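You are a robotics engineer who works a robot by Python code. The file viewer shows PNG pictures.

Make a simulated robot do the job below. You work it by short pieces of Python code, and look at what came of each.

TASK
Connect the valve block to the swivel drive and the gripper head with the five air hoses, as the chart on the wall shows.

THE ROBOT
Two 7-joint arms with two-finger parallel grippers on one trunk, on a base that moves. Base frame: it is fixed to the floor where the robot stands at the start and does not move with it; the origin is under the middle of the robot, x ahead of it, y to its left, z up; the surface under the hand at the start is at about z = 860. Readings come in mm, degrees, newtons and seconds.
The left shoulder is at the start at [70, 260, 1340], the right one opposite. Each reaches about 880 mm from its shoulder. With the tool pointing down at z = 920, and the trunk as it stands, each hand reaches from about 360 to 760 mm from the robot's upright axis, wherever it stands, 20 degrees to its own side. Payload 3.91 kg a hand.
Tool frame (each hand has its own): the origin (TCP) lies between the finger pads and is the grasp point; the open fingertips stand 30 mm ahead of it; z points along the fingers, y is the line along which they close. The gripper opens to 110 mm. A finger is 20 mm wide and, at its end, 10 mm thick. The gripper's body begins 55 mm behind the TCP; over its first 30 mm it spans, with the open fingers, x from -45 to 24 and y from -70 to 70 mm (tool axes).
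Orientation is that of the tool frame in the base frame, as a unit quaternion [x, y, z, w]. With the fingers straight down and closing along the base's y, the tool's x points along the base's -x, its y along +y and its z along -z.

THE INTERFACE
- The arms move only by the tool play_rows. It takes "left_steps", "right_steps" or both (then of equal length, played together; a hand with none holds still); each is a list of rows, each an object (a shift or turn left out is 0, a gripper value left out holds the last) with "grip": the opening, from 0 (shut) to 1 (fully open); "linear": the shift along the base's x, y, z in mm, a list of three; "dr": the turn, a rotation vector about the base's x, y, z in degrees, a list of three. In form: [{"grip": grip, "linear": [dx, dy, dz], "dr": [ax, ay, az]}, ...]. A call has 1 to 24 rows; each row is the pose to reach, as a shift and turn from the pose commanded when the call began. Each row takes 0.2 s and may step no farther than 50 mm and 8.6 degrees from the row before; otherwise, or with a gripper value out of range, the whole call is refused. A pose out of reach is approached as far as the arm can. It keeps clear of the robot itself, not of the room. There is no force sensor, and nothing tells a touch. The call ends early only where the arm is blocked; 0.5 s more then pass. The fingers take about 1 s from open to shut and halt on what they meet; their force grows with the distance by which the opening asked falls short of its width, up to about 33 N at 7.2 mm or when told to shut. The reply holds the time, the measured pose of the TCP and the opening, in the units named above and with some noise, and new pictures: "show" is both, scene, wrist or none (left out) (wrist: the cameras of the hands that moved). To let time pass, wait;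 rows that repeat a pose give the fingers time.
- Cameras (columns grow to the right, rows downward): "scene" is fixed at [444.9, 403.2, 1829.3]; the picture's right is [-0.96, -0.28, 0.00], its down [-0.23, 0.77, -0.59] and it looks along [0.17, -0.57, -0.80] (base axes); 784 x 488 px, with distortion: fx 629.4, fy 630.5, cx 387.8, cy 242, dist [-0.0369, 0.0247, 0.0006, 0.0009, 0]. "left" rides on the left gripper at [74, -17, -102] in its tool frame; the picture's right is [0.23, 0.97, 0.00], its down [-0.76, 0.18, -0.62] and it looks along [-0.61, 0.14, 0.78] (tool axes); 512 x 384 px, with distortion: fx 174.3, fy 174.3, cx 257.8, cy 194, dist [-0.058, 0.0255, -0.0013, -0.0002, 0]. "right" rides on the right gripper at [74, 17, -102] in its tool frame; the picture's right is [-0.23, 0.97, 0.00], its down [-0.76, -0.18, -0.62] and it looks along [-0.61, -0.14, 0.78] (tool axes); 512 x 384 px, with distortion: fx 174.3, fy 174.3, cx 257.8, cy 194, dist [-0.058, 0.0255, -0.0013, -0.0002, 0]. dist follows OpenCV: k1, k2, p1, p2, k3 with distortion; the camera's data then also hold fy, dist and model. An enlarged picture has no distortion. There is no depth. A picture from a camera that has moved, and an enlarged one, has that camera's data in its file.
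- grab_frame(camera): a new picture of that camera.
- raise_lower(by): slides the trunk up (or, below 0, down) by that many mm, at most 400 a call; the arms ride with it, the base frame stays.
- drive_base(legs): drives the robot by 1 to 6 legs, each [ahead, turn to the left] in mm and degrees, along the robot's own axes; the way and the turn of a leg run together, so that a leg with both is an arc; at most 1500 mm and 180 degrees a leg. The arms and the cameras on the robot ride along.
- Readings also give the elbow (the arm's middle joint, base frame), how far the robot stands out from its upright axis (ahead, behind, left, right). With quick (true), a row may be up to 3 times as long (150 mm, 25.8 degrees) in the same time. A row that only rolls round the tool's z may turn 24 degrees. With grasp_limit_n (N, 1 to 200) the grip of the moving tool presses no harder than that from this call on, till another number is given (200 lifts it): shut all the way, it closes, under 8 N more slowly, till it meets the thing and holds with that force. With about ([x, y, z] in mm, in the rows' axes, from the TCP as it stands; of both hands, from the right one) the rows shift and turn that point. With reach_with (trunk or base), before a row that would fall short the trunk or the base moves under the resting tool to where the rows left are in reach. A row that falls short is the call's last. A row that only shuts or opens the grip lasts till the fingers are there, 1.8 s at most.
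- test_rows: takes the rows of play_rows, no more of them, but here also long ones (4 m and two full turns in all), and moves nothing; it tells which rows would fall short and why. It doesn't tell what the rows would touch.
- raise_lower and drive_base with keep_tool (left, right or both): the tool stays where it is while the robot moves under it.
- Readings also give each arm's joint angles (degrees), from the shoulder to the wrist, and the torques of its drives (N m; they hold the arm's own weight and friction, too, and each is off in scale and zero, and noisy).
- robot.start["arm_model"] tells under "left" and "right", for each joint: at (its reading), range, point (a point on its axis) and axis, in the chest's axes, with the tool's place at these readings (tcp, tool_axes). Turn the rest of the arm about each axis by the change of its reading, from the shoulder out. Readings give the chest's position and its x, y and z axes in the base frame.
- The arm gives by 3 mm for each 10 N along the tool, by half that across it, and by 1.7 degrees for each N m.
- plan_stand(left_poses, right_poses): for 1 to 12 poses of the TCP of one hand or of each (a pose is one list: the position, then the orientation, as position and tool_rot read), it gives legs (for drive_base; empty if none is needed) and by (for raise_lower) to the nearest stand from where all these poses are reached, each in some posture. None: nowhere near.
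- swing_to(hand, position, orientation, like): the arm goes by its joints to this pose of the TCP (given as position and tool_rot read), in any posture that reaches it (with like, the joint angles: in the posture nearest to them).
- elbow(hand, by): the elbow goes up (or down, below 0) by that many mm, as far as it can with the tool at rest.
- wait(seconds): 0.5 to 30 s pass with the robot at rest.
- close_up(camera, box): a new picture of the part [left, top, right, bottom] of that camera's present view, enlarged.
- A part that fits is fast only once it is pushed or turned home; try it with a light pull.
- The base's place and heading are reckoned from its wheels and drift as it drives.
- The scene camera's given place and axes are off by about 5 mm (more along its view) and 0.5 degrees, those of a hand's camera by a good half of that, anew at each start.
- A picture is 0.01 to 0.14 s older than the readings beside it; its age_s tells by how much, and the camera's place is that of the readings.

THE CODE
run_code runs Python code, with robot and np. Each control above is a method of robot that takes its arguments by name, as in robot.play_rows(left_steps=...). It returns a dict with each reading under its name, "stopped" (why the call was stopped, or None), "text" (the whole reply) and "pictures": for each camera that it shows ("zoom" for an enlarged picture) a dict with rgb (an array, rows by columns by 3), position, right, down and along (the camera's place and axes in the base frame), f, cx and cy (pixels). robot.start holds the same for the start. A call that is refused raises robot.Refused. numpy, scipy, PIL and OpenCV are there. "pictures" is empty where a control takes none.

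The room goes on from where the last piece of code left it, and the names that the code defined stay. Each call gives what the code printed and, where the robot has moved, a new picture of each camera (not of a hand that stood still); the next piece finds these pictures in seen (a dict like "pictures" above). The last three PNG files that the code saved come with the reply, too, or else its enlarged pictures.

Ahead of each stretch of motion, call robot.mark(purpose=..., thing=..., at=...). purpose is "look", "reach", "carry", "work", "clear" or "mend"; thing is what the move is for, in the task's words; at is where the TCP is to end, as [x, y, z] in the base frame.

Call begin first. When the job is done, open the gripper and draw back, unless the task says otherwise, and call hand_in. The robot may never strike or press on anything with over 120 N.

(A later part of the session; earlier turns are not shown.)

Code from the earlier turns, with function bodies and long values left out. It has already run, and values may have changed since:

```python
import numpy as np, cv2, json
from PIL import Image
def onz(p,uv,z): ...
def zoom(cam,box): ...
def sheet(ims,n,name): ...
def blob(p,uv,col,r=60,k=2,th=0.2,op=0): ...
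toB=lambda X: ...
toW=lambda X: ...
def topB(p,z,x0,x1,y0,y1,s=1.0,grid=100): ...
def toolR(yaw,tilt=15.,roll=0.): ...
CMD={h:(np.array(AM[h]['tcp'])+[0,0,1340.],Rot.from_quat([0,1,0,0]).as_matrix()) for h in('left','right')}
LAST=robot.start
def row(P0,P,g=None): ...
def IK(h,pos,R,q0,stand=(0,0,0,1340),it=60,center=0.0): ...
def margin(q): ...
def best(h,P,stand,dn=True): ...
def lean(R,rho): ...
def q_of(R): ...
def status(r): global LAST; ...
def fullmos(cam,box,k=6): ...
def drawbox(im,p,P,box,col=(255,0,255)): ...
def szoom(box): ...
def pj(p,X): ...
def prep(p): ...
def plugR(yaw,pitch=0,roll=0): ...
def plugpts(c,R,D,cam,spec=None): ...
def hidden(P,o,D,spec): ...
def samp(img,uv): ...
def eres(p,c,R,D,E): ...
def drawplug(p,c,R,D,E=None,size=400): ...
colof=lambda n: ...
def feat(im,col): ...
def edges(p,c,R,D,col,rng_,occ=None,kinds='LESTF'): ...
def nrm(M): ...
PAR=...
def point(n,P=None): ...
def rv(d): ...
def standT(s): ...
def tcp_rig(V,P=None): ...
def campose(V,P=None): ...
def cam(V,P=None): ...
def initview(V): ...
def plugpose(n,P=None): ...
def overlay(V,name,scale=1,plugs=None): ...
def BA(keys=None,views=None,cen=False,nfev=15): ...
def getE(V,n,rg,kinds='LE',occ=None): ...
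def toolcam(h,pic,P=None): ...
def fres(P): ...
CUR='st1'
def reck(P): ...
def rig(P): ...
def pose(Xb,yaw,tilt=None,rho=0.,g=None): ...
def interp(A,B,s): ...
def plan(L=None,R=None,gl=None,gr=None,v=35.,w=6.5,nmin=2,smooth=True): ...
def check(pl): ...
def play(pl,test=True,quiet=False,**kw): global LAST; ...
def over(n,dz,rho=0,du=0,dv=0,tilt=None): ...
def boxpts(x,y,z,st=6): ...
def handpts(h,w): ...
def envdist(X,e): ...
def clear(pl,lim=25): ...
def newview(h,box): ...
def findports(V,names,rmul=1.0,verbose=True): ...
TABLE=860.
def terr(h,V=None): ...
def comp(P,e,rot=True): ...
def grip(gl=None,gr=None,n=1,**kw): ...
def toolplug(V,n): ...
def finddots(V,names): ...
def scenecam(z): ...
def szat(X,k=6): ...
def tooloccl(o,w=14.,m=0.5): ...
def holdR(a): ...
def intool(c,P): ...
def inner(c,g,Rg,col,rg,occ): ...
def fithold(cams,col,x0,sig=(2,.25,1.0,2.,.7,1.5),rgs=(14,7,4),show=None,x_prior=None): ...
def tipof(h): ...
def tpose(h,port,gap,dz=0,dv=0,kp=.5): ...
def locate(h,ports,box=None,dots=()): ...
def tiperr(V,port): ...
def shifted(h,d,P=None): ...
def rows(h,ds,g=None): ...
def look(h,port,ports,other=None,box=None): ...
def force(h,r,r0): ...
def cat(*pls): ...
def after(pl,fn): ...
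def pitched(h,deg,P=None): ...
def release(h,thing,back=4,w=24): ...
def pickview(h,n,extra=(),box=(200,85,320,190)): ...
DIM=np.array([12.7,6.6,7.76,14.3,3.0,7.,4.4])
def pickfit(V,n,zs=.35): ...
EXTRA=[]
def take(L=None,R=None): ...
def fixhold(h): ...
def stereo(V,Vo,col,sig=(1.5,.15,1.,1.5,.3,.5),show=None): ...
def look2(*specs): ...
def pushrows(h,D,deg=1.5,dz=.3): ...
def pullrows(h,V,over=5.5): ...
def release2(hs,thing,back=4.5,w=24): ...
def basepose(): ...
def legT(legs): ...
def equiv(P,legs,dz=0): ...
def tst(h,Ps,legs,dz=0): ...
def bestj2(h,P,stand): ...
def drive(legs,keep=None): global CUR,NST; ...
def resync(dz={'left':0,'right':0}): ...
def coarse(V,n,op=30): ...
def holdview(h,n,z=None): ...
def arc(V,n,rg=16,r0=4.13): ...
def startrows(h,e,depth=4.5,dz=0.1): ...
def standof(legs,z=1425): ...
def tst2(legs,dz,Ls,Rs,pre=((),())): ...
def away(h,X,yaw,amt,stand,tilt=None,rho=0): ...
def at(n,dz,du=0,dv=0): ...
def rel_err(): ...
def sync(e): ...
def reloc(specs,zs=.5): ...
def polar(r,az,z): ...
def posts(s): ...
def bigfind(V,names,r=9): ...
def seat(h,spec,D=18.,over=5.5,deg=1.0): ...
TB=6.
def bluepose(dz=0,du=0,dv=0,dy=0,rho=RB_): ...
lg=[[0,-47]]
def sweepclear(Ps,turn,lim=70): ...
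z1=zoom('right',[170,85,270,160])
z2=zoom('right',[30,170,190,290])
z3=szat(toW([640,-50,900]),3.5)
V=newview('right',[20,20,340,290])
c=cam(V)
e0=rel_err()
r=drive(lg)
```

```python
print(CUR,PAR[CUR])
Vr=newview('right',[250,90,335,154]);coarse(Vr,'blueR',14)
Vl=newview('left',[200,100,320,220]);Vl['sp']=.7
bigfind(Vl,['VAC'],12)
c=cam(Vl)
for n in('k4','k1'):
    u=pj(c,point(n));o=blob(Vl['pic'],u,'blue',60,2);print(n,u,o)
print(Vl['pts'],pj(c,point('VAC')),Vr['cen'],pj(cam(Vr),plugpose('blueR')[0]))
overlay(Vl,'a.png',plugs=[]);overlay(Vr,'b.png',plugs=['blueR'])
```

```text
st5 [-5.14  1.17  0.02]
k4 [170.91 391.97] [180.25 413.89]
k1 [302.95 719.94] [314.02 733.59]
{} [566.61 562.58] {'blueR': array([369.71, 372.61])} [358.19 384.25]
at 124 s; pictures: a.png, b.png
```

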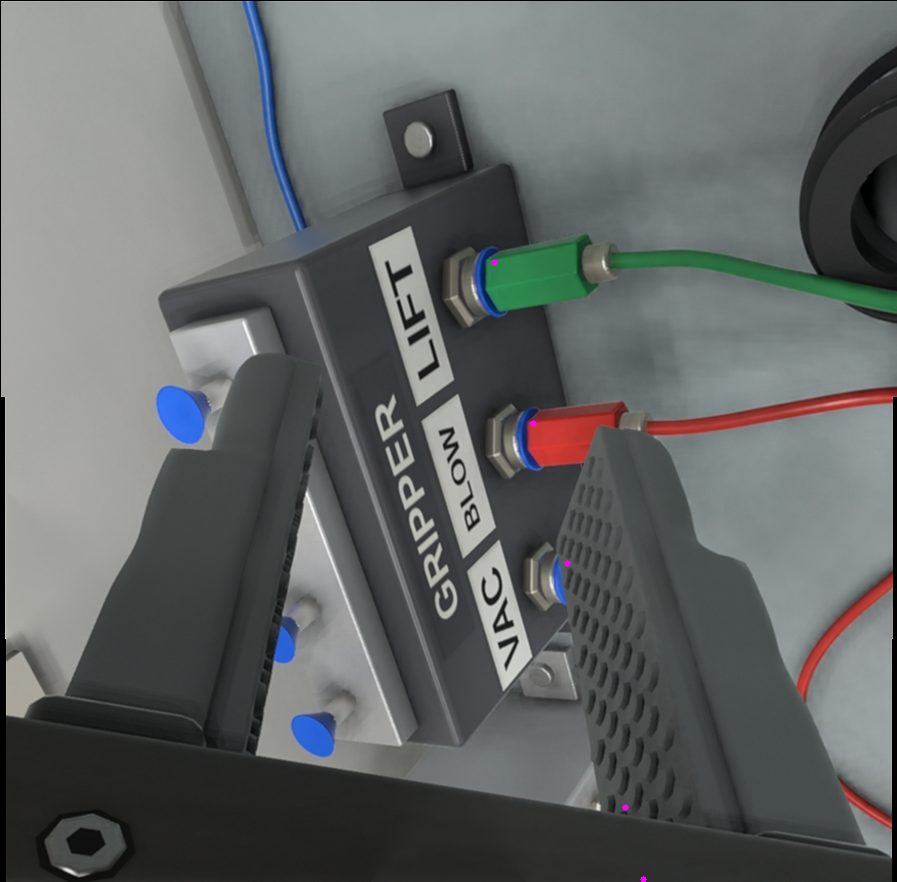

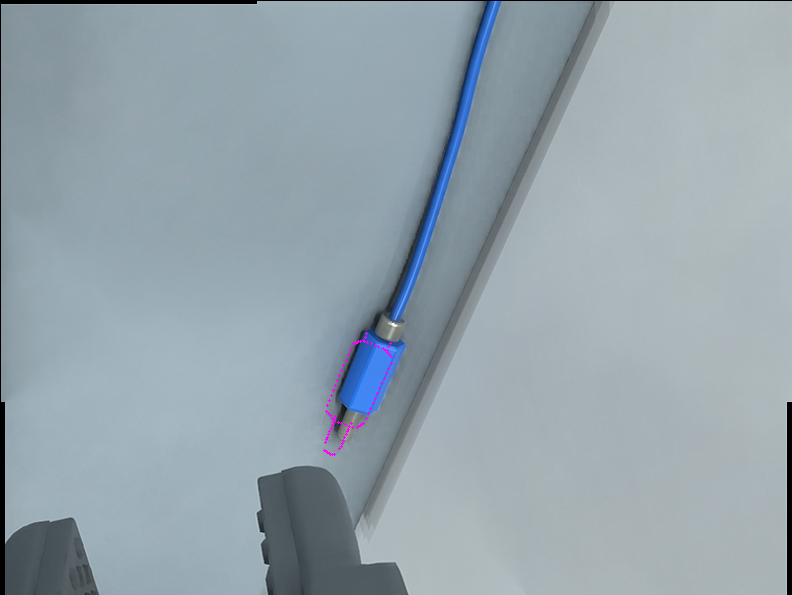

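```python
c=cam(Vl)
for n in('k4','k1'): Vl['pts'][n]=blob(Vl['pic'],pj(c,point(n)),'blue',60,2)
Vs=[Vr,Vl];keys=[CUR]+['n%d'%V['id'] for V in Vs]
EXTRA[:]=[lambda P:np.array([(P['n%d'%V['id']][2]-.5*(CMD[V['h']][0][2]-V['tcp'][0][2]))/.5 for V in Vs])]
BA(keys,Vs,cen=True)
for rg in(10,5,4): getE(Vr,'blueR',rg);BA(keys,Vs)
EXTRA[:]=[];print(BA.info,[PAR[k] for k in keys])
overlay(Vl,'a.png',plugs=[]);Image.fromarray(np.hstack([drawplug(cam(Vr),*plugpose('blueR'),DIM,size=500),cv2.resize(topB(cam(Vr),TABLE,680,780,-480,-380,5,20),(500,500))])).save('b.png')
for dz,du in((70,-25),(35,-11),(15,-4.7),(0,0)):
    P=bluepose(dz,du);print(dz,toB(rig(P)[0]).round(1));clear({'right':[(P,22/110)]},30)
```

```text
[(76, 'right', [0.19]), (77, 'left', [1.09])] [array([-2.91,  3.57, -0.66]), array([ 0.21,  0.25,  0.42,  0.01, -0.02,  0.04]), array([-0.23, -0.23,  0.22,  0.1 , -0.11, -0.06])]
70 [ 679.1 -424.4  964. ]
clearance {('right', 'body', 'wall'): (29.9, 0)}
35 [ 693.1 -424.4  929. ]
clearance {('right', 'finger', 'wall'): (25.5, 0), ('right', 'body', 'wall'): (15.9, 0)}
15 [ 699.4 -424.4  909. ]
clearance {('right', 'finger', 'wall'): (19.2, 0), ('right', 'finger', 'table'): (13.3, 0), ('right', 'body', 'wall'): (9.6, 0)}
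0 [ 704.1 -424.4  894. ]
clearance {('right', 'finger', 'wall'): (14.5, 0), ('right', 'finger', 'table'): (-1.7, 0), ('right', 'body', 'wall'): (4.9, 0), ('right', 'wrist', 'wall'): (28.5, 0)}
at 124 s; pictures: a.png, b.png
```

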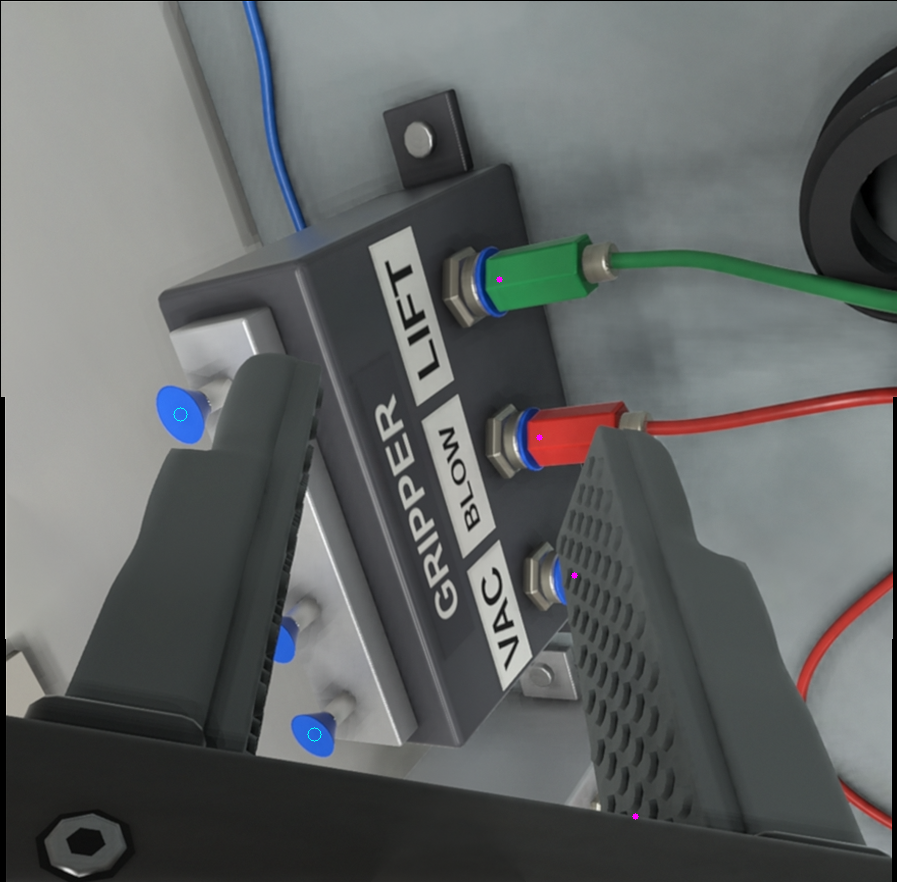

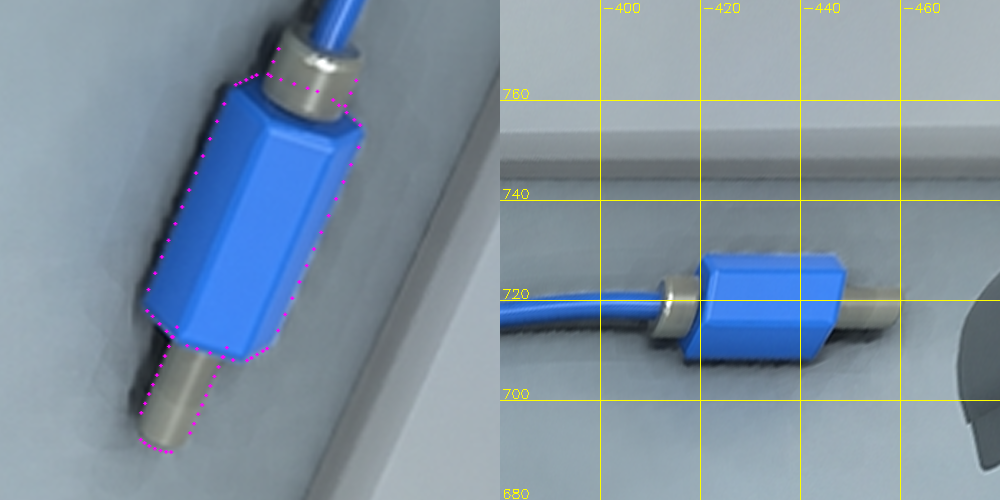

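```python
def hookpose(du,rho,tilt,gap=0.,w=21.,up=0.8,x=-1.5,dv=0.):
    R=lean(toolR(PAR['blueR'][2],tilt),rho);Rb=np.array([toB(R[:,i]) for i in range(3)]).T
    sg=np.sign(Rb[0,1])           # tool y toward the wall
    C=np.array([PAR['blueR'][0]+du,PAR['blueR'][1]+dv,PAR['zp'][0]]);E=C+[7,0,6.9]
    cor=np.array([[a,b*(w/2+10),30] for a in(-10,10) for b in(-1,1)])@Rb.T
    A=np.array([sg*Rb[:,1],Rb[:,0],[0,0,1]]);b=np.array([sg*Rb[:,1]@E-w/2+gap,Rb[:,0]@C-x,TABLE+up-cor[:,2].min()])
    p=np.linalg.solve(A,b);return reck((toW(p),R))
def along(P,d): return P[0]-P[1][:,2]*d,P[1]
H0=hookpose(0,17.5,4,2.2)
for P in(H0,hookpose(-12,13,6),hookpose(-24,8,9),hookpose(-36,3,12)):
    p,R=rig(P);print(toB(p).round(1));clear({'right':[(P,21/110)]},30)
p,R=rig(H0);print('plug in tool',R.T@(plugpose('blueR')[0]-p))
HOV=along(H0,32)
pl=plan(R=[along(H0,85),HOV],gr=21,v=[36,22]);print(len(pl['right']),check(pl));clear(pl,40)
print(robot.test_rows(right_steps=[row(CMD['right'],P) for P in(along(H0,85),HOV,H0,hookpose(-12,13,6),hookpose(-24,8,9),hookpose(-36,3,12))])['text'])
sN=standof([]);q=np.array(LAST['right_joint angles'])
for P in [x[0] for x in pl['right']]+[H0]: q,er,pts=IK('right',*P,q,sN)
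print(q.round(0),er,pts.round(0))
for P in(hookpose(-12,13,6),hookpose(-24,8,9),hookpose(-36,3,12)): q,er,pts=IK('right',*P,q,sN)
print(q.round(0),er,pts.round(0))
```

```text
[ 704.  -424.8  896.2]
clearance {('right', 'finger', 'wall'): (15.2, 0), ('right', 'finger', 'table'): (0.8, 0), ('right', 'body', 'wall'): (5.5, 0), ('right', 'wrist', 'wall'): (28.9, 0)}
[ 692.  -423.8  895.5]
clearance {('right', 'finger', 'wall'): (29.1, 0), ('right', 'finger', 'table'): (0.8, 0), ('right', 'body', 'wall'): (12.0, 0), ('right', 'wrist', 'wall'): (26.8, 0)}
[ 682.3 -422.4  894.5]
clearance {('right', 'finger', 'table'): (0.8, 0), ('right', 'body', 'wall'): (16.0, 0), ('right', 'wrist', 'wall'): (21.1, 0)}
[ 672.3 -421.2  893.3]
clearance {('right', 'finger', 'table'): (0.8, 0), ('right', 'body', 'wall'): (21.0, 0), ('right', 'wrist', 'wall'): (16.2, 0)}
plug in tool [-1.5  -0.45 31.18]
10 every row is in reach
clearance {('right', 'body', 'wall'): (15.0, 9), ('right', 'finger', 'wall'): (24.8, 9), ('right', 'finger', 'table'): (31.3, 9), ('right', 'wrist', 'wall'): (38.5, 9)}
every row is in reach
[ 46.  -8.  -8.  29.   1. -58.  80.] 0.015481885355487706 [[ 104. -237. 1425.]
 [  79. -305. 1425.]
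 [ 159. -319. 1346.]
 [ 368. -355. 1185.]
 [ 582. -392. 1096.]
 [ 656. -406. 1077.]
 [ 672. -410. 1025.]
 [ 713. -419.  896.]]
[ 53. -11. -19.  15.   7. -64.  83.] 0.04644497822201641 [[ 104. -237. 1425.]
 [  79. -305. 1425.]
 [ 169. -317. 1357.]
 [ 398. -341. 1223.]
 [ 600. -362. 1107.]
 [ 671. -376. 1079.]
 [ 674. -388. 1025.]
 [ 681. -416.  893.]]
at 124 s; pictures: scene
```

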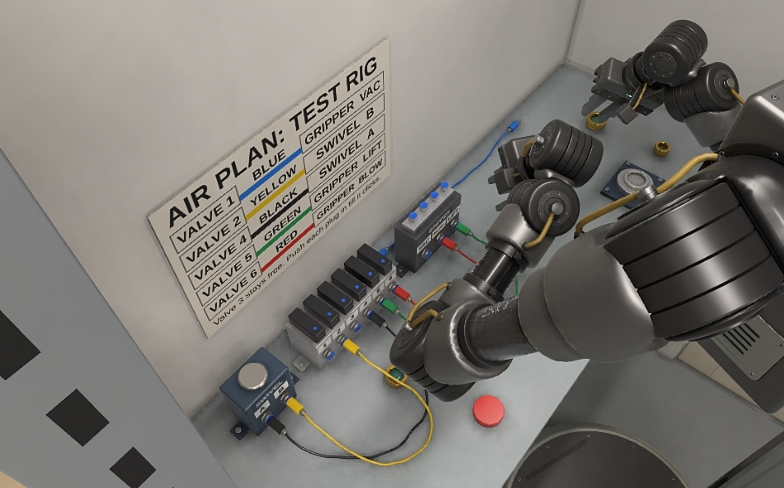

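```python
robot.mark(purpose='reach',thing='blue hose, right plug',at=H0[0].round(1).tolist())
r=play(pl)
V=newview('right',[215,100,320,180]);pickfit(V,'blueR')
Image.fromarray(drawplug(cam(V),*plugpose('blueR'),DIM,size=600)).save('a.png')
z=szat(toW([715,-425,950]),4);Image.fromarray(z['rgb']).save('b.png')
```

```text
10 rows
t 126.0 stopped None base [81.6, -75.3, -43.6] chest [82.5, -74.0, 1425.7]
  left tcpB [ 554.3  -88.9 1062.9] err [0.53 0.06 0.47] [ 0.18 -0.03 -0.06] w 36.0 q [24, 20, -60, 126, 14, -107, 126] elb [ 449.  223. 1099.]
  right tcpB [ 700.  -415.1  925.5] err [-3.27  1.63 -1.1 ] [ 0.08 -0.03 -0.02] w 20.9 q [39, -7, -8, 48, 3, -69, 78] elb [ 345. -346. 1150.]
right blueR n [ 1.13 -1.7   0.31 -0.04 -0.05  0.01] [(78, 'right', [0.37])] plug in tool [-2.11  1.17 62.93] tool-cmd [-1.55  0.53 -0.79]
at 126 s; pictures: scene, right, a.png, b.png
```

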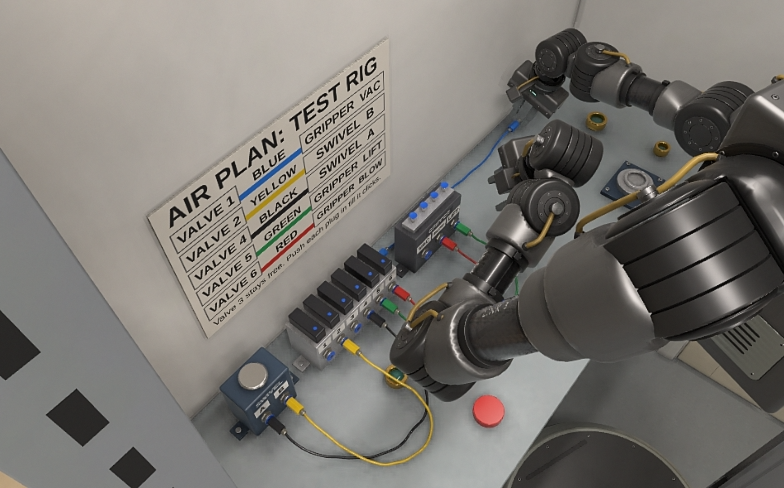

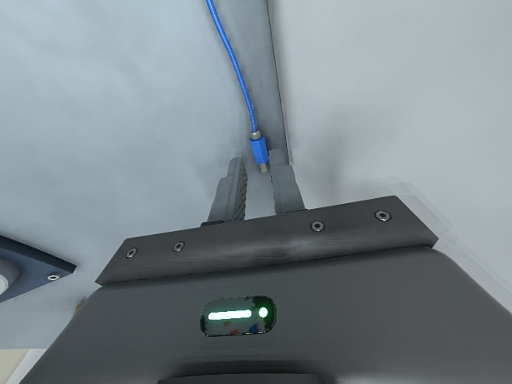

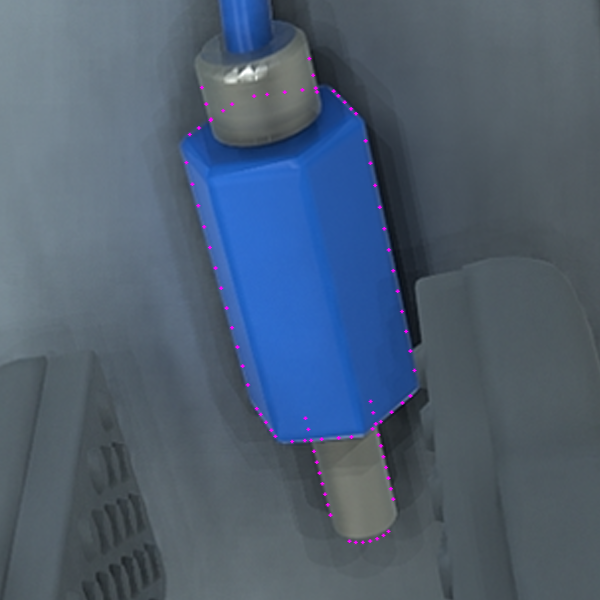

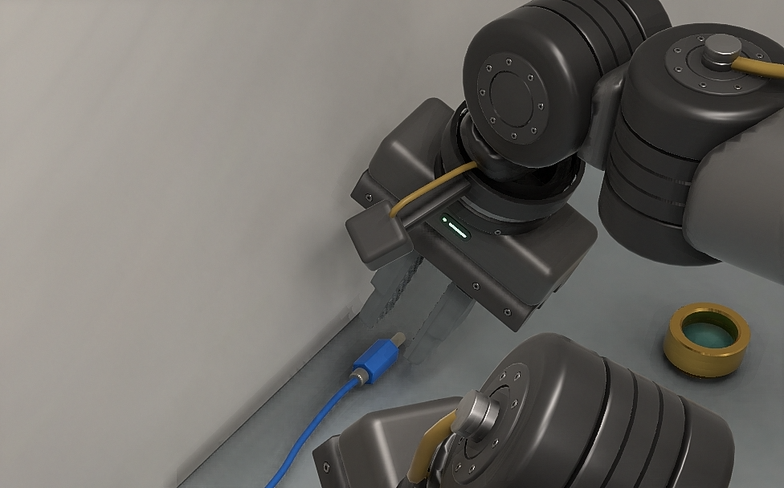

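```python
eR=terr('right',V)
pl=plan(R=[comp(H0,eR,False)],v=10);print(len(pl['right']))
robot.mark(purpose='reach',thing='blue hose, right plug',at=pl['right'][-1][0][0].round(1).tolist())
rb=LAST;r=play(pl);print('force',force('right',r,rb))
V=newview('right',[215,110,310,185]);pickfit(V,'blueR')
Image.fromarray(np.hstack([drawplug(cam(V),*plugpose('blueR'),DIM,size=600),cv2.resize(V['c']['rgb'],(760,600))])).save('a.png')
z=szat(toW([715,-425,900]),6);Image.fromarray(z['rgb']).save('b.png')
```

```text
5
5 rows
t 127.8 stopped None base [81.6, -75.3, -43.6] chest [82.3, -73.8, 1425.8]
  left tcpB [ 554.1  -88.9 1062.9] err [0.31 0.07 0.47] [ 0.18 -0.03 -0.06] w 36.0 q [24, 20, -60, 126, 14, -107, 126] elb [ 449.  223. 1099.]
  right tcpB [ 713.5 -418.6  895.4] err [-0.93  0.69 -1.54] [-0.04  0.03  0.12] w 20.9 q [45, -8, -7, 31, 3, -58, 78] elb [ 367. -350. 1181.]
force [-1.3 -1.2  2. ]
right blueR n [-0.16 -1.32  0.65 -0.04 -0.03 -0.01] [(79, 'right', [0.41])] plug in tool [-0.39 -1.39 30.71] tool-cmd [-0.55 -0.59 -0.89]
at 128 s; pictures: scene, right, a.png, b.png
```

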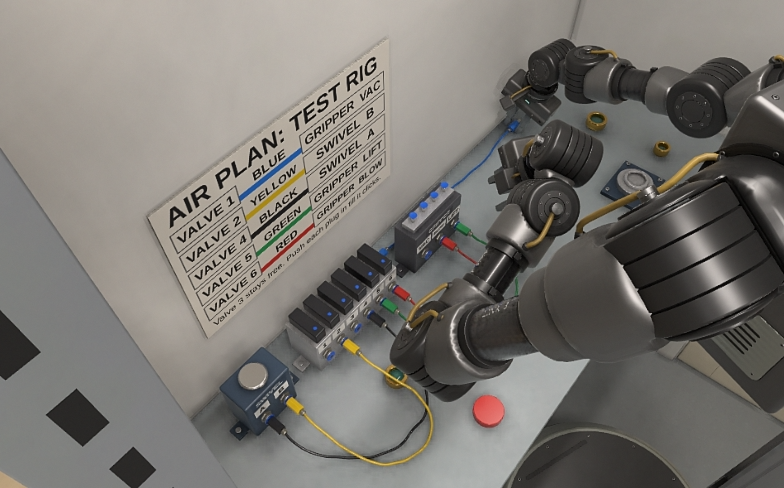

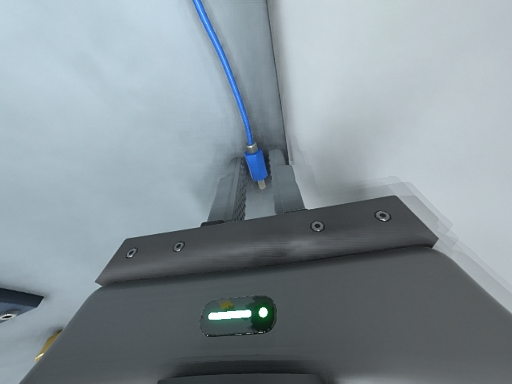

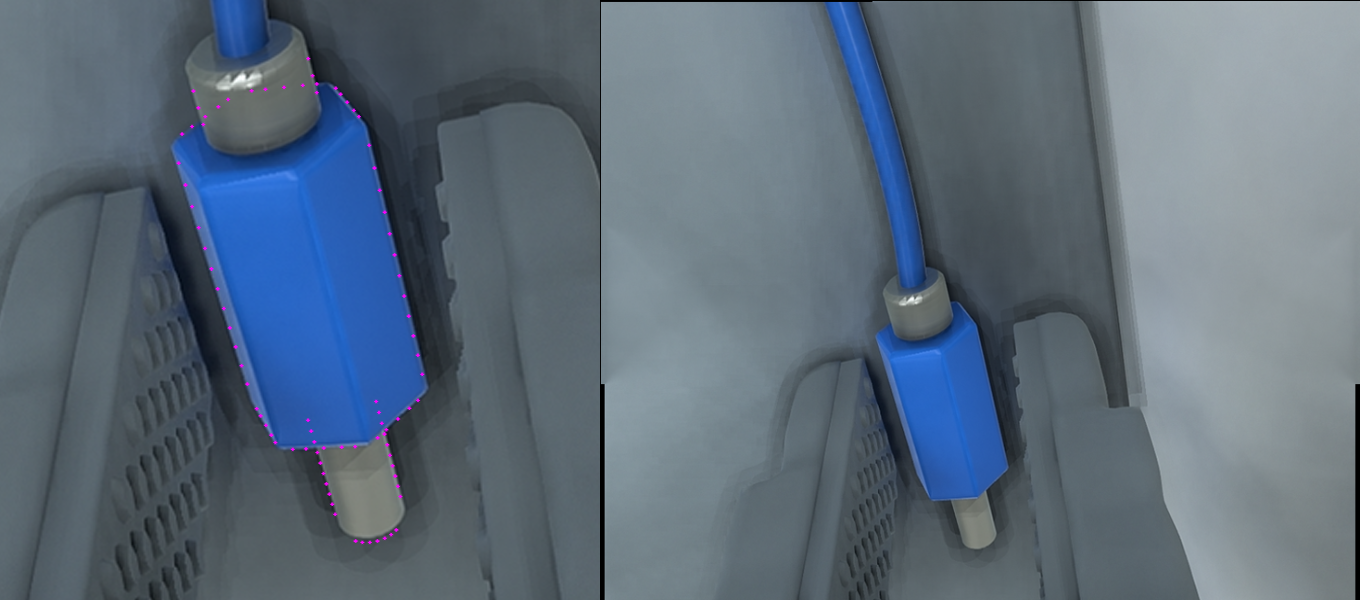

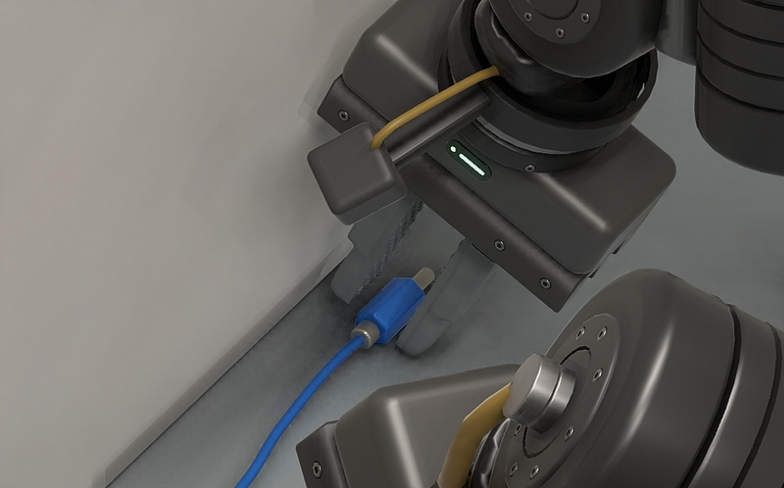

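```python
eR=(toW(np.array([0.,-0.6,-0.7])),np.eye(3))
W=[comp(hookpose(du,rho,t,dv=dv),eR,False) for du,rho,t,dv in((-8,15,5,.3),(-22,10.5,8.5,1),(-40,5.5,12,2.2))]
pl=plan(R=W,v=8,w=3);print(len(pl['right']),check(pl));clear(pl,20)
robot.mark(purpose='reach',thing='blue hose, right plug',at=W[-1][0].round(1).tolist())
r=play(pl)
V=newview('right',[215,110,310,185])
blue0=PAR['blueR'].copy();PAR['blueR']=blue0+[-40,2,0]
coarse(V,'blueR',30);BA(['blueR'],[V],cen=True)
for rg in(16,8,5): getE(V,'blueR',rg);BA(['blueR'],[V])
print(PAR['blueR'],BA.info,'plug in tool',toolplug(V,'blueR')[0])
Image.fromarray(np.hstack([drawplug(cam(V),*plugpose('blueR'),DIM,size=600),cv2.resize(V['c']['rgb'],(760,600))])).save('a.png')
z=szat(toW([680,-425,900]),6);Image.fromarray(z['rgb']).save('b.png')
```

```text
7 every row is in reach
clearance {('right', 'finger', 'wall'): (17.3, 0), ('right', 'finger', 'table'): (1.5, 5), ('right', 'body', 'wall'): (6.2, 0)}
7 rows
t 129.4 stopped None base [81.6, -75.3, -43.6] chest [82.1, -73.6, 1425.8]
  left tcpB [ 554.   -88.8 1063. ] err [0.18 0.12 0.57] [ 0.18 -0.03 -0.06] w 36.0 q [24, 20, -60, 126, 14, -107, 126] elb [ 449.  223. 1099.]
  right tcpB [ 674.1 -412.2  895.2] err [-2.09  0.39  0.46] [-0.05 -0.36 -0.  ] w 20.9 q [43, -8, -20, 34, 12, -71, 79] elb [ 364. -343. 1173.]
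[ 668.   -424.37 -104.88] [(80, 'right', [0.69])] plug in tool [-0.42 -0.14 29.63]
at 130 s; pictures: scene, right, a.png, b.png
```

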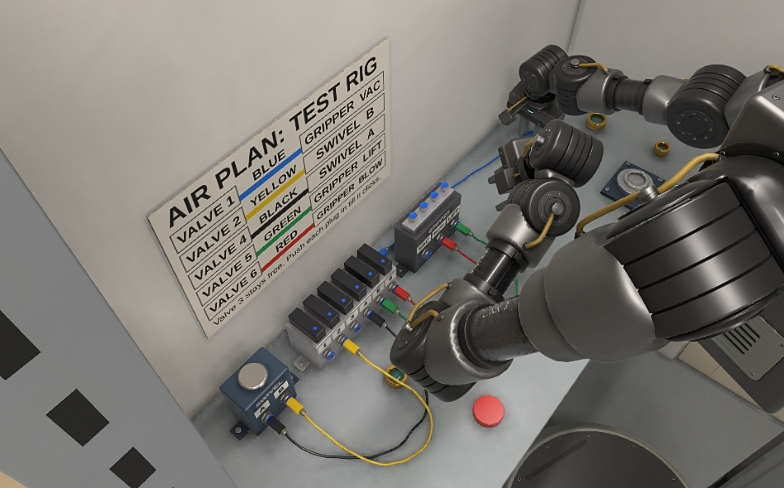

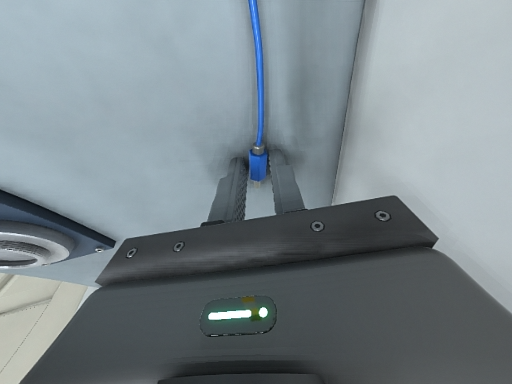

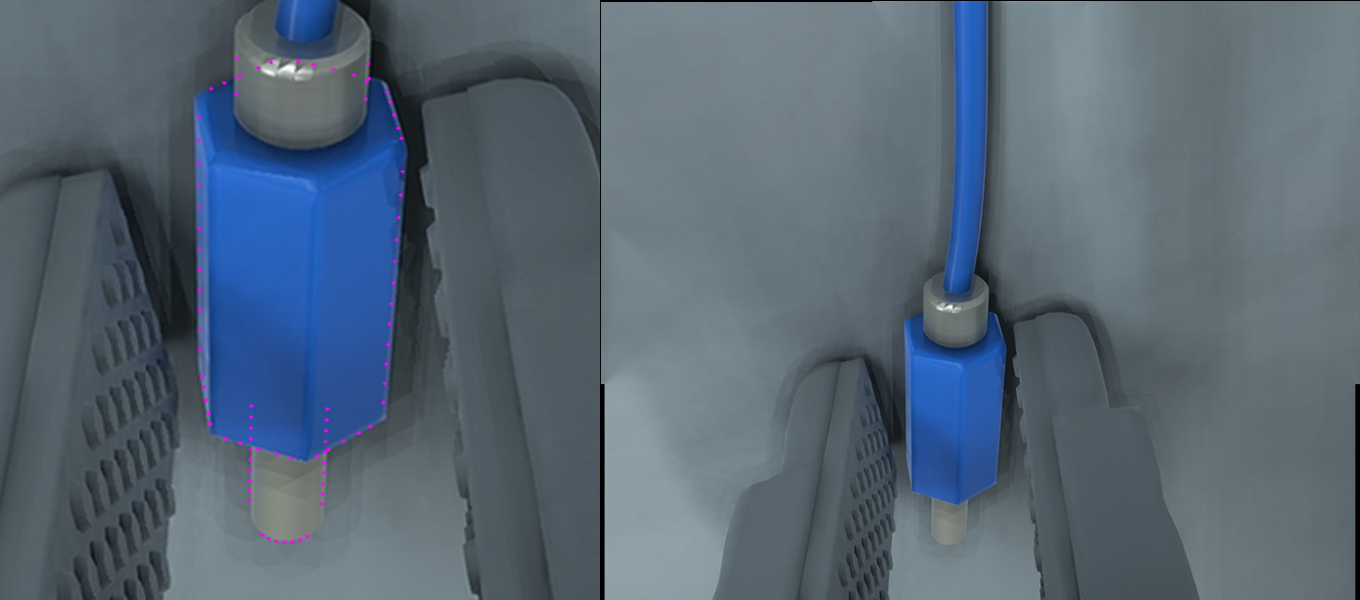

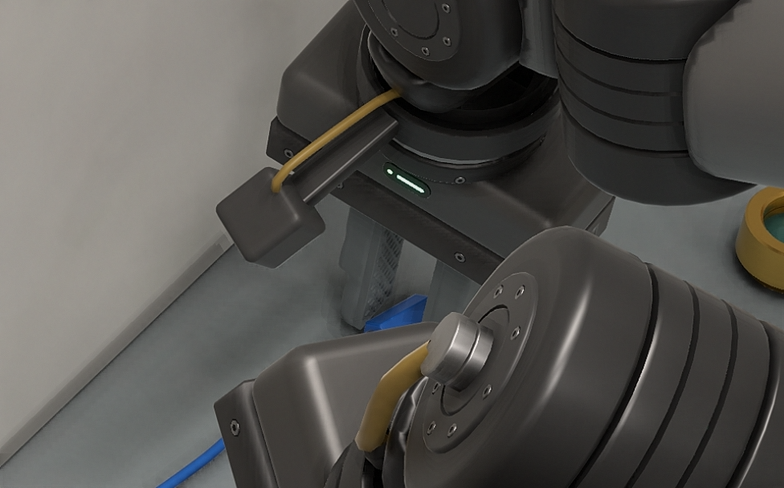

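```python
e=terr('right',V);print(toB(e[0]))
e=(np.r_[e[0][:2]*.7,-0.3],e[1])
P=comp(pose(at('blueR',0),-103,12,2.5),e,False)
pl=plan(R=[P],v=5,w=5);print(len(pl['right']),check(pl));clear(pl,20)
robot.mark(purpose='reach',thing='blue hose, right plug',at=P[0].round(1).tolist())
r=play(pl,quiet=True);r=grip(None,0)
Vh,im=holdview('right','blueR',26.4);Image.fromarray(im).save('a.png')
```

```text
[-2.09  0.39  0.46]
5 every row is in reach
clearance {('right', 'finger', 'table'): (0.3, 4), ('right', 'wrist', 'wall'): (9.3, 4), ('right', 'body', 'wall'): (16.7, 4), ('right', 'cam', 'wall'): (18.3, 4)}
t 132.2 stopped None base [81.6, -75.3, -43.6] chest [82.7, -76.3, 1426.7]
  left tcpB [ 554.1  -88.9 1062.9] err [0.31 0.07 0.47] [ 0.16 -0.01  0.04] w 36.0 q [24, 20, -60, 126, 14, -107, 126] elb [ 450.  224. 1099.]
  right tcpB [ 674.8 -412.   892.2] err [-3.87  0.7  -0.29] [-0.13 -0.12  0.05] w 14.2 q [54, -10, -21, 11, 0, -65, 103] elb [ 406. -344. 1234.]
right from bench pose [-0.84  2.37 26.6 ]
hold [-0.11 -0.1  26.58 -0.07  0.27 -0.13] sd [0.24 0.07 0.37 0.27 0.22 0.5 ] n 22 med 0.34 tip [-26.51   0.03  32.22]
at 132 s; pictures: scene, right, a.png
```

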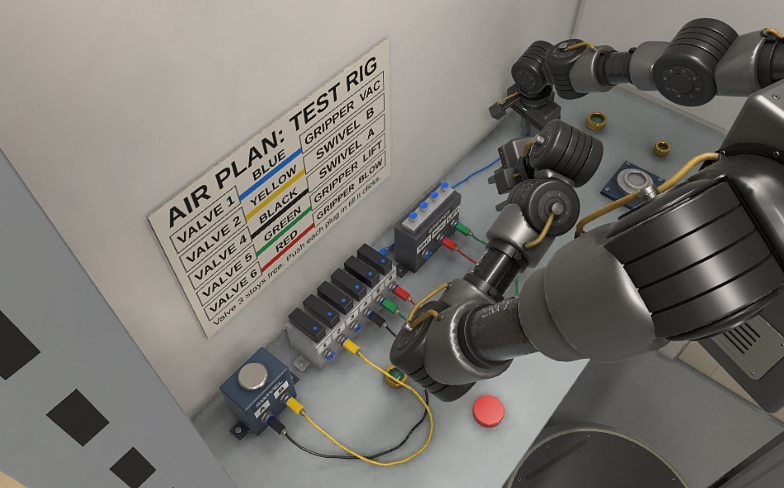

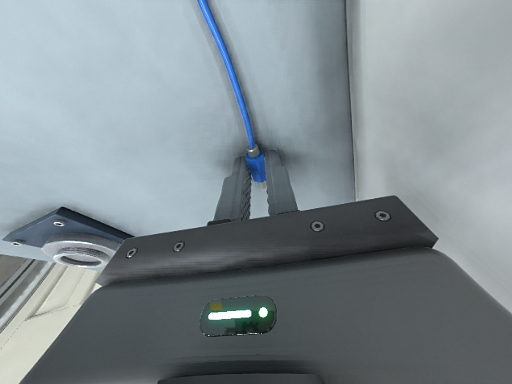

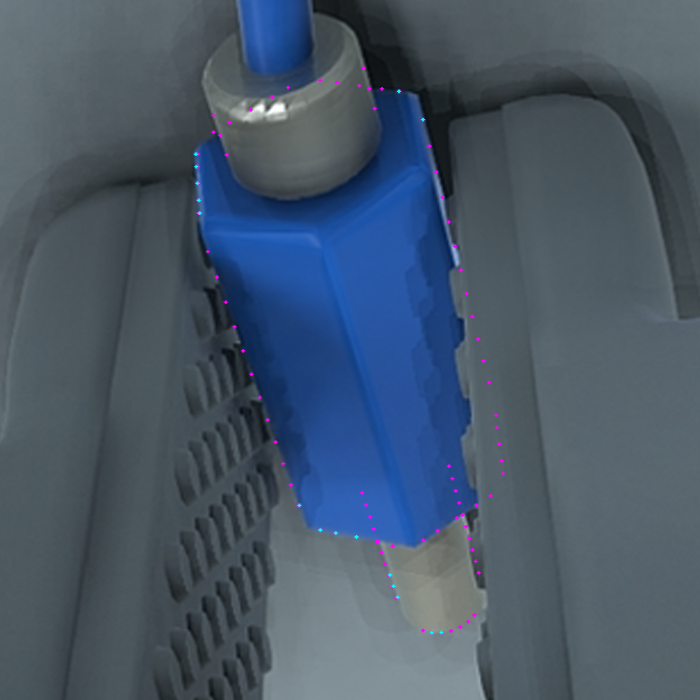

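```python
W=[pose((668,-445,880),-100,10,7),pose((664,-510,897),-96,7,14),pose((655,-575,905),-95,TB,16)]
pl=plan(R=W,v=[16,26,26],w=5);print(len(pl['right']),check(pl));clear(pl,35)
sN=standof([]);q=np.array(LAST['right_joint angles'])
for P,g in pl['right']: q,er,pts=IK('right',*P,q,sN);print(q.round(0),round(er,2))
```

```text
9 every row is in reach
clearance {('right', 'finger', 'table'): (3.5, 0), ('right', 'body', 'wall'): (19.4, 0), ('right', 'cam', 'wall'): (22.4, 0), ('right', 'wrist', 'wall'): (14.5, 0)}
[ 53.  -9. -21.  15.  -1. -66. 102.] 0.03
[ 47.  -5. -20.  31.  -4. -72. 102.] 0.02
[ 44.  -2. -18.  38.  -6. -74. 101.] 0.0
[ 42.  -0. -15.  43.  -9. -73.  99.] 0.05
[ 41.   2. -11.  46. -12. -72.  97.] 0.02
[ 41.   3.  -8.  46. -15. -71.  95.] 0.01
[ 41.   5.  -5.  45. -17. -70.  93.] 0.01
[ 42.   6.  -3.  44. -18. -69.  92.] 0.0
[ 43.   7.  -2.  43. -19. -68.  91.] 0.0
at 132 s; pictures: scene
```

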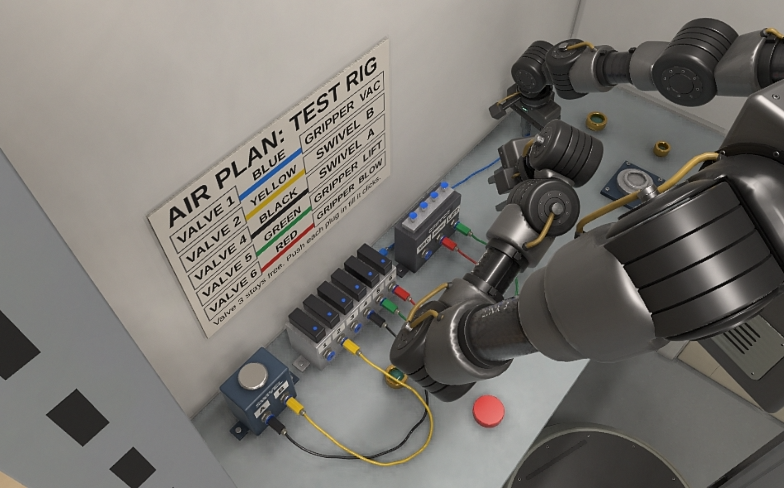

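```python
W=[pose((668,-445,880),-100,10,7),pose((663,-515,897),-96,7,14),pose((648,-600,908),-97,TB,17)]
pl=plan(R=W,v=[16,26,26],w=5);print(len(pl['right']),check(pl));clear(pl,35)
robot.mark(purpose='carry',thing='blue hose',at=W[-1][0].round(1).tolist())
rb=LAST;r=play(pl);print('force',force('right',r,rb))
z=zoom('left',[170,20,330,140]);Image.fromarray(z['rgb']).resize((900,675)).save('a.png')
```

```text
10 every row is in reach
clearance {('right', 'finger', 'table'): (3.5, 0), ('right', 'body', 'wall'): (19.4, 0), ('right', 'cam', 'wall'): (22.5, 0), ('right', 'wrist', 'wall'): (14.5, 0)}
10 rows
t 134.5 stopped None base [81.6, -75.3, -43.6] chest [82.1, -74.7, 1424.5]
  left tcpB [ 554.1  -89.1 1063. ] err [ 0.3  -0.15  0.57] [ 0.16 -0.01  0.04] w 36.0 q [24, 20, -60, 126, 14, -107, 126] elb [ 450.  225. 1099.]
  right tcpB [ 652.3 -591.7  931.9] err [ 0.66 -0.71 -1.34] [ 0.25 -0.26  0.22] w 14.2 q [42, 8, 3, 44, -16, -68, 86] elb [ 319. -447. 1163.]
force [-2.8 -6.6  0. ]
at 135 s; pictures: scene, right, a.png
```

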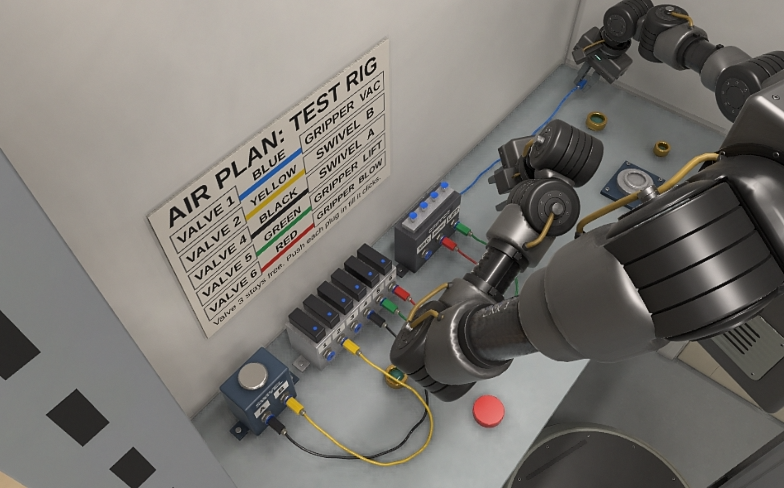

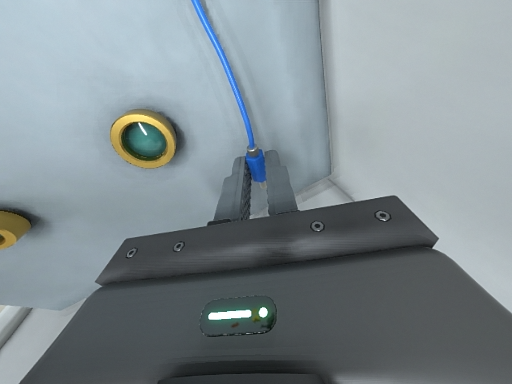

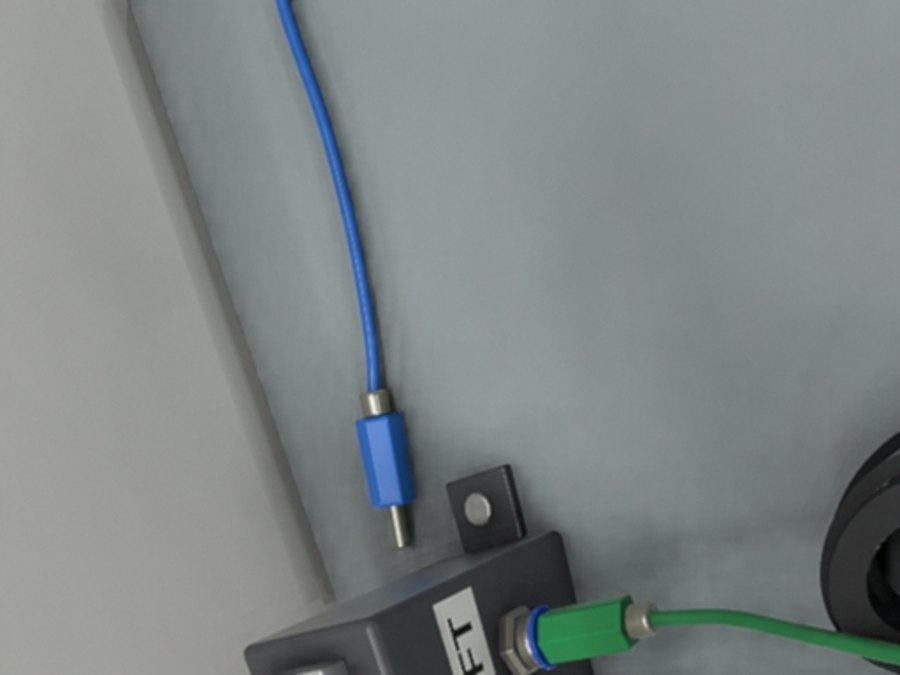

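```python
Vl=newview('left',[205,55,285,125]);PAR['blueL']=np.array([697.,-152,80])
coarse(Vl,'blueL',14);BA(['blueL'],[Vl],cen=False) if False else None
X=toB(onz(cam(Vl),Vl['cen']['blueL'],PAR['zp'][0]));PAR['blueL'][:2]=X[:2];print(X)
for rg in(14,8,5): getE(Vl,'blueL',rg);BA(['blueL'],[Vl])
print(PAR['blueL'],BA.info)
Image.fromarray(drawplug(cam(Vl),*plugpose('blueL'),DIM,size=500)).save('a.png')
# chain follow-the-leader prediction
def follow(path,A,B,n=24):
    ch=np.linspace(A,B,n+1);L=np.linalg.norm(B-A)/n
    for p,q in zip(path[:-1],path[1:]):
        for f in np.linspace(0,1,200):
            ch[0]=p+(q-p)*f
            for i in range(1,n+1):
                d=ch[i]-ch[i-1];l=np.linalg.norm(d)
                if l>L: ch[i]=ch[i-1]+d/l*L
    return ch
for end in([450,-610.],[420,-590.],[390,-590.],[380,-560.]):
    ch=follow([np.array([648,-600.]),np.array(end)],np.array([648,-600.]),PAR['blueL'][:2]);d=ch[-1]-ch[-2];print(end,ch[-1].round(0),np.degrees(np.arctan2(d[1],d[0])).round(0))
```

```text
[ 696.76 -152.88  866.44]
[ 697.05 -152.7    80.65] [(82, 'left', [0.17])]
[450, -610.0] [ 679. -313.] 84.0
[420, -590.0] [ 677. -334.] 84.0
[390, -590.0] [ 674. -361.] 84.0
[380, -560.0] [ 674. -364.] 84.0
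at 135 s; pictures: a.png
```

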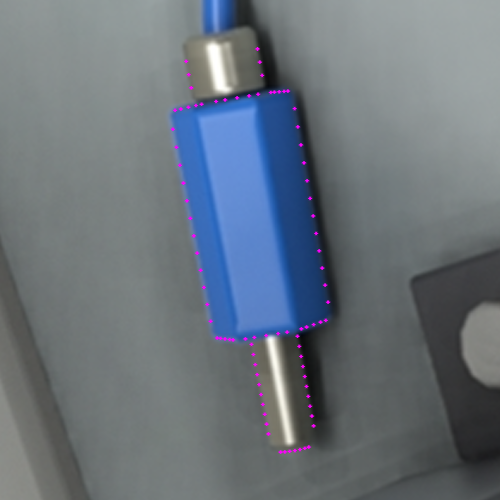

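```python
sN=standof([])
WR=[pose((555,-612,922),-108,8,16),pose((450,-605,928),-116,10,14)]
WL=[away('left',(600,-185,1010),62,18,sN),away('left',(662,-226,940),70,8,sN)]
pl=plan(L=WL,R=WR,gl=32,v=24,w=5);print(len(pl['right']),check(pl));clear(pl,45)
for h in pl:
    q=np.array(LAST[h+'_joint angles'])
    for P,g in pl[h]: q,er,pts=IK(h,*P,q,sN)
    print(h,q.round(0),round(er,2),pts.round(0).tolist())
for X,yw in(((672,-228),70),((680,-260),76),((668,-215),66)):
  for amt in(4,8):
    P=away('left',(*X,866.4),yw,amt,sN);q,er,pts=IK('left',*P,np.array(LAST['left_joint angles']),sN);print(X,amt,q.round(0),round(er,2),pts[3:7].round(0).tolist());clear({'left':[(P,30/110)]},30)
```

```text
11 every row is in reach
clearance {('right', 'finger', 'ring2'): (30.9, 2), ('right', 'finger', 'table'): (40.3, 0), ('right', 'finger', 'ring3'): (40.6, 10), ('left', 'body', 'wall'): (39.1, 10)}
left [ 37. -13. -38.  59.  19. -96. 111.] 0.0 [[236.0, 115.0, 1425.0], [261.0, 182.0, 1425.0], [315.0, 136.0, 1336.0], [449.0, 4.0, 1147.0], [575.0, -193.0, 1140.0], [632.0, -243.0, 1152.0], [642.0, -237.0, 1098.0], [664.0, -224.0, 966.0]]
right [ 15.   4.  21.  93. -18. -96.  93.] 0.0 [[104.0, -237.0, 1425.0], [79.0, -305.0, 1425.0], [105.0, -323.0, 1316.0], [186.0, -386.0, 1070.0], [357.0, -539.0, 1115.0], [425.0, -568.0, 1139.0], [435.0, -576.0, 1085.0], [457.0, -597.0, 954.0]]
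(672, -228) 4 [ 44. -20. -29.  26.  15. -76. 110.] 0.04 [[458.0, -44.0, 1192.0], [592.0, -211.0, 1097.0], [653.0, -255.0, 1079.0], [659.0, -247.0, 1025.0]]
clearance {('left', 'finger', 'table'): (-0.6, 0), ('left', 'body', 'wall'): (24.8, 0)}
(672, -228) 8 [ 39. -17. -31.  37.  17. -78. 110.] 0.0 [[446.0, -23.0, 1164.0], [581.0, -199.0, 1090.0], [642.0, -245.0, 1079.0], [651.0, -240.0, 1025.0]]
clearance {('left', 'finger', 'table'): (-1.8, 0), ('left', 'body', 'wall'): (29.2, 0)}
(680, -260) 4 [ 54. -23. -28.   6.   0. -67. 131.] 24.12 [[481.0, -72.0, 1248.0], [612.0, -215.0, 1117.0], [657.0, -268.0, 1082.0], [662.0, -259.0, 1028.0]]
clearance {('left', 'finger', 'table'): (-0.4, 0), ('left', 'body', 'wall'): (15.5, 0), ('left', 'wrist', 'wall'): (19.6, 0)}
(680, -260) 8 [ 56. -23. -27.   2.  -0. -60. 133.] 21.29 [[486.0, -74.0, 1258.0], [618.0, -210.0, 1120.0], [663.0, -260.0, 1082.0], [672.0, -254.0, 1028.0]]
clearance {('left', 'finger', 'table'): (-1.4, 0), ('left', 'body', 'wall'): (19.7, 0), ('left', 'wrist', 'wall'): (29.1, 0)}
(668, -215) 4 [ 39. -17. -32.  38.  17. -81. 105.] 0.0 [[448.0, -20.0, 1164.0], [584.0, -196.0, 1089.0], [646.0, -241.0, 1079.0], [653.0, -234.0, 1025.0]]
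clearance {('left', 'finger', 'table'): (-0.7, 0), ('left', 'body', 'wall'): (30.0, 0)}
(668, -215) 8 [ 36. -14. -34.  45.  18. -81. 106.] 0.0 [[439.0, -3.0, 1145.0], [573.0, -185.0, 1084.0], [635.0, -231.0, 1078.0], [645.0, -226.0, 1024.0]]
clearance {('left', 'finger', 'table'): (-2.0, 0)}
at 135 s; pictures: scene
```

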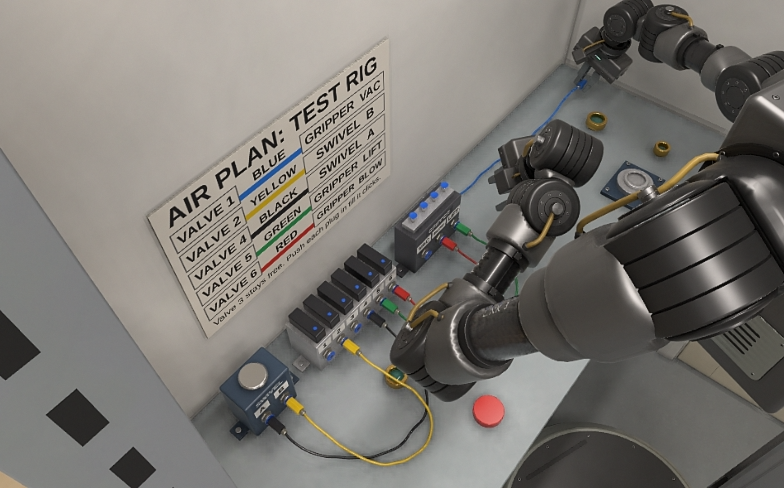

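```python
WR=[pose((565,-603,922),-106,8,16),pose((470,-588,928),-114,10,14)]
WL=[away('left',(600,-170,1010),62,18,sN),away('left',(662,-205,945),72,9,sN)]
pl=plan(L=WL,R=WR,gl=32,v=24,w=5);print(len(pl['right']),check(pl));clear(pl,45)
robot.mark(purpose='carry',thing='blue hose',at=WR[-1][0].round(1).tolist())
r=play(pl)
```

```text
10 every row is in reach
clearance {('right', 'finger', 'ring2'): (29.7, 2), ('right', 'finger', 'table'): (40.5, 0), ('left', 'body', 'wall'): (40.0, 9), ('right', 'finger', 'ring3'): (42.8, 9)}
10 rows
t 136.9 stopped None base [81.6, -75.3, -43.6] chest [82.0, -75.0, 1424.5]
  left tcpB [ 663.6 -205.1  970.6] err [ 0.11 -2.19 -0.24] [ 0.43 -0.03  0.1 ] w 32.2 q [35, -10, -39, 65, 20, -98, 112] elb [ 449.   26. 1139.]
  right tcpB [ 473.4 -580.   952.1] err [-3.32 -0.4  -1.6 ] [-0.17 -0.03  0.21] w 14.2 q [15, 4, 16, 92, -14, -95, 92] elb [ 187. -386. 1072.]
at 137 s; pictures: scene, right, left
```

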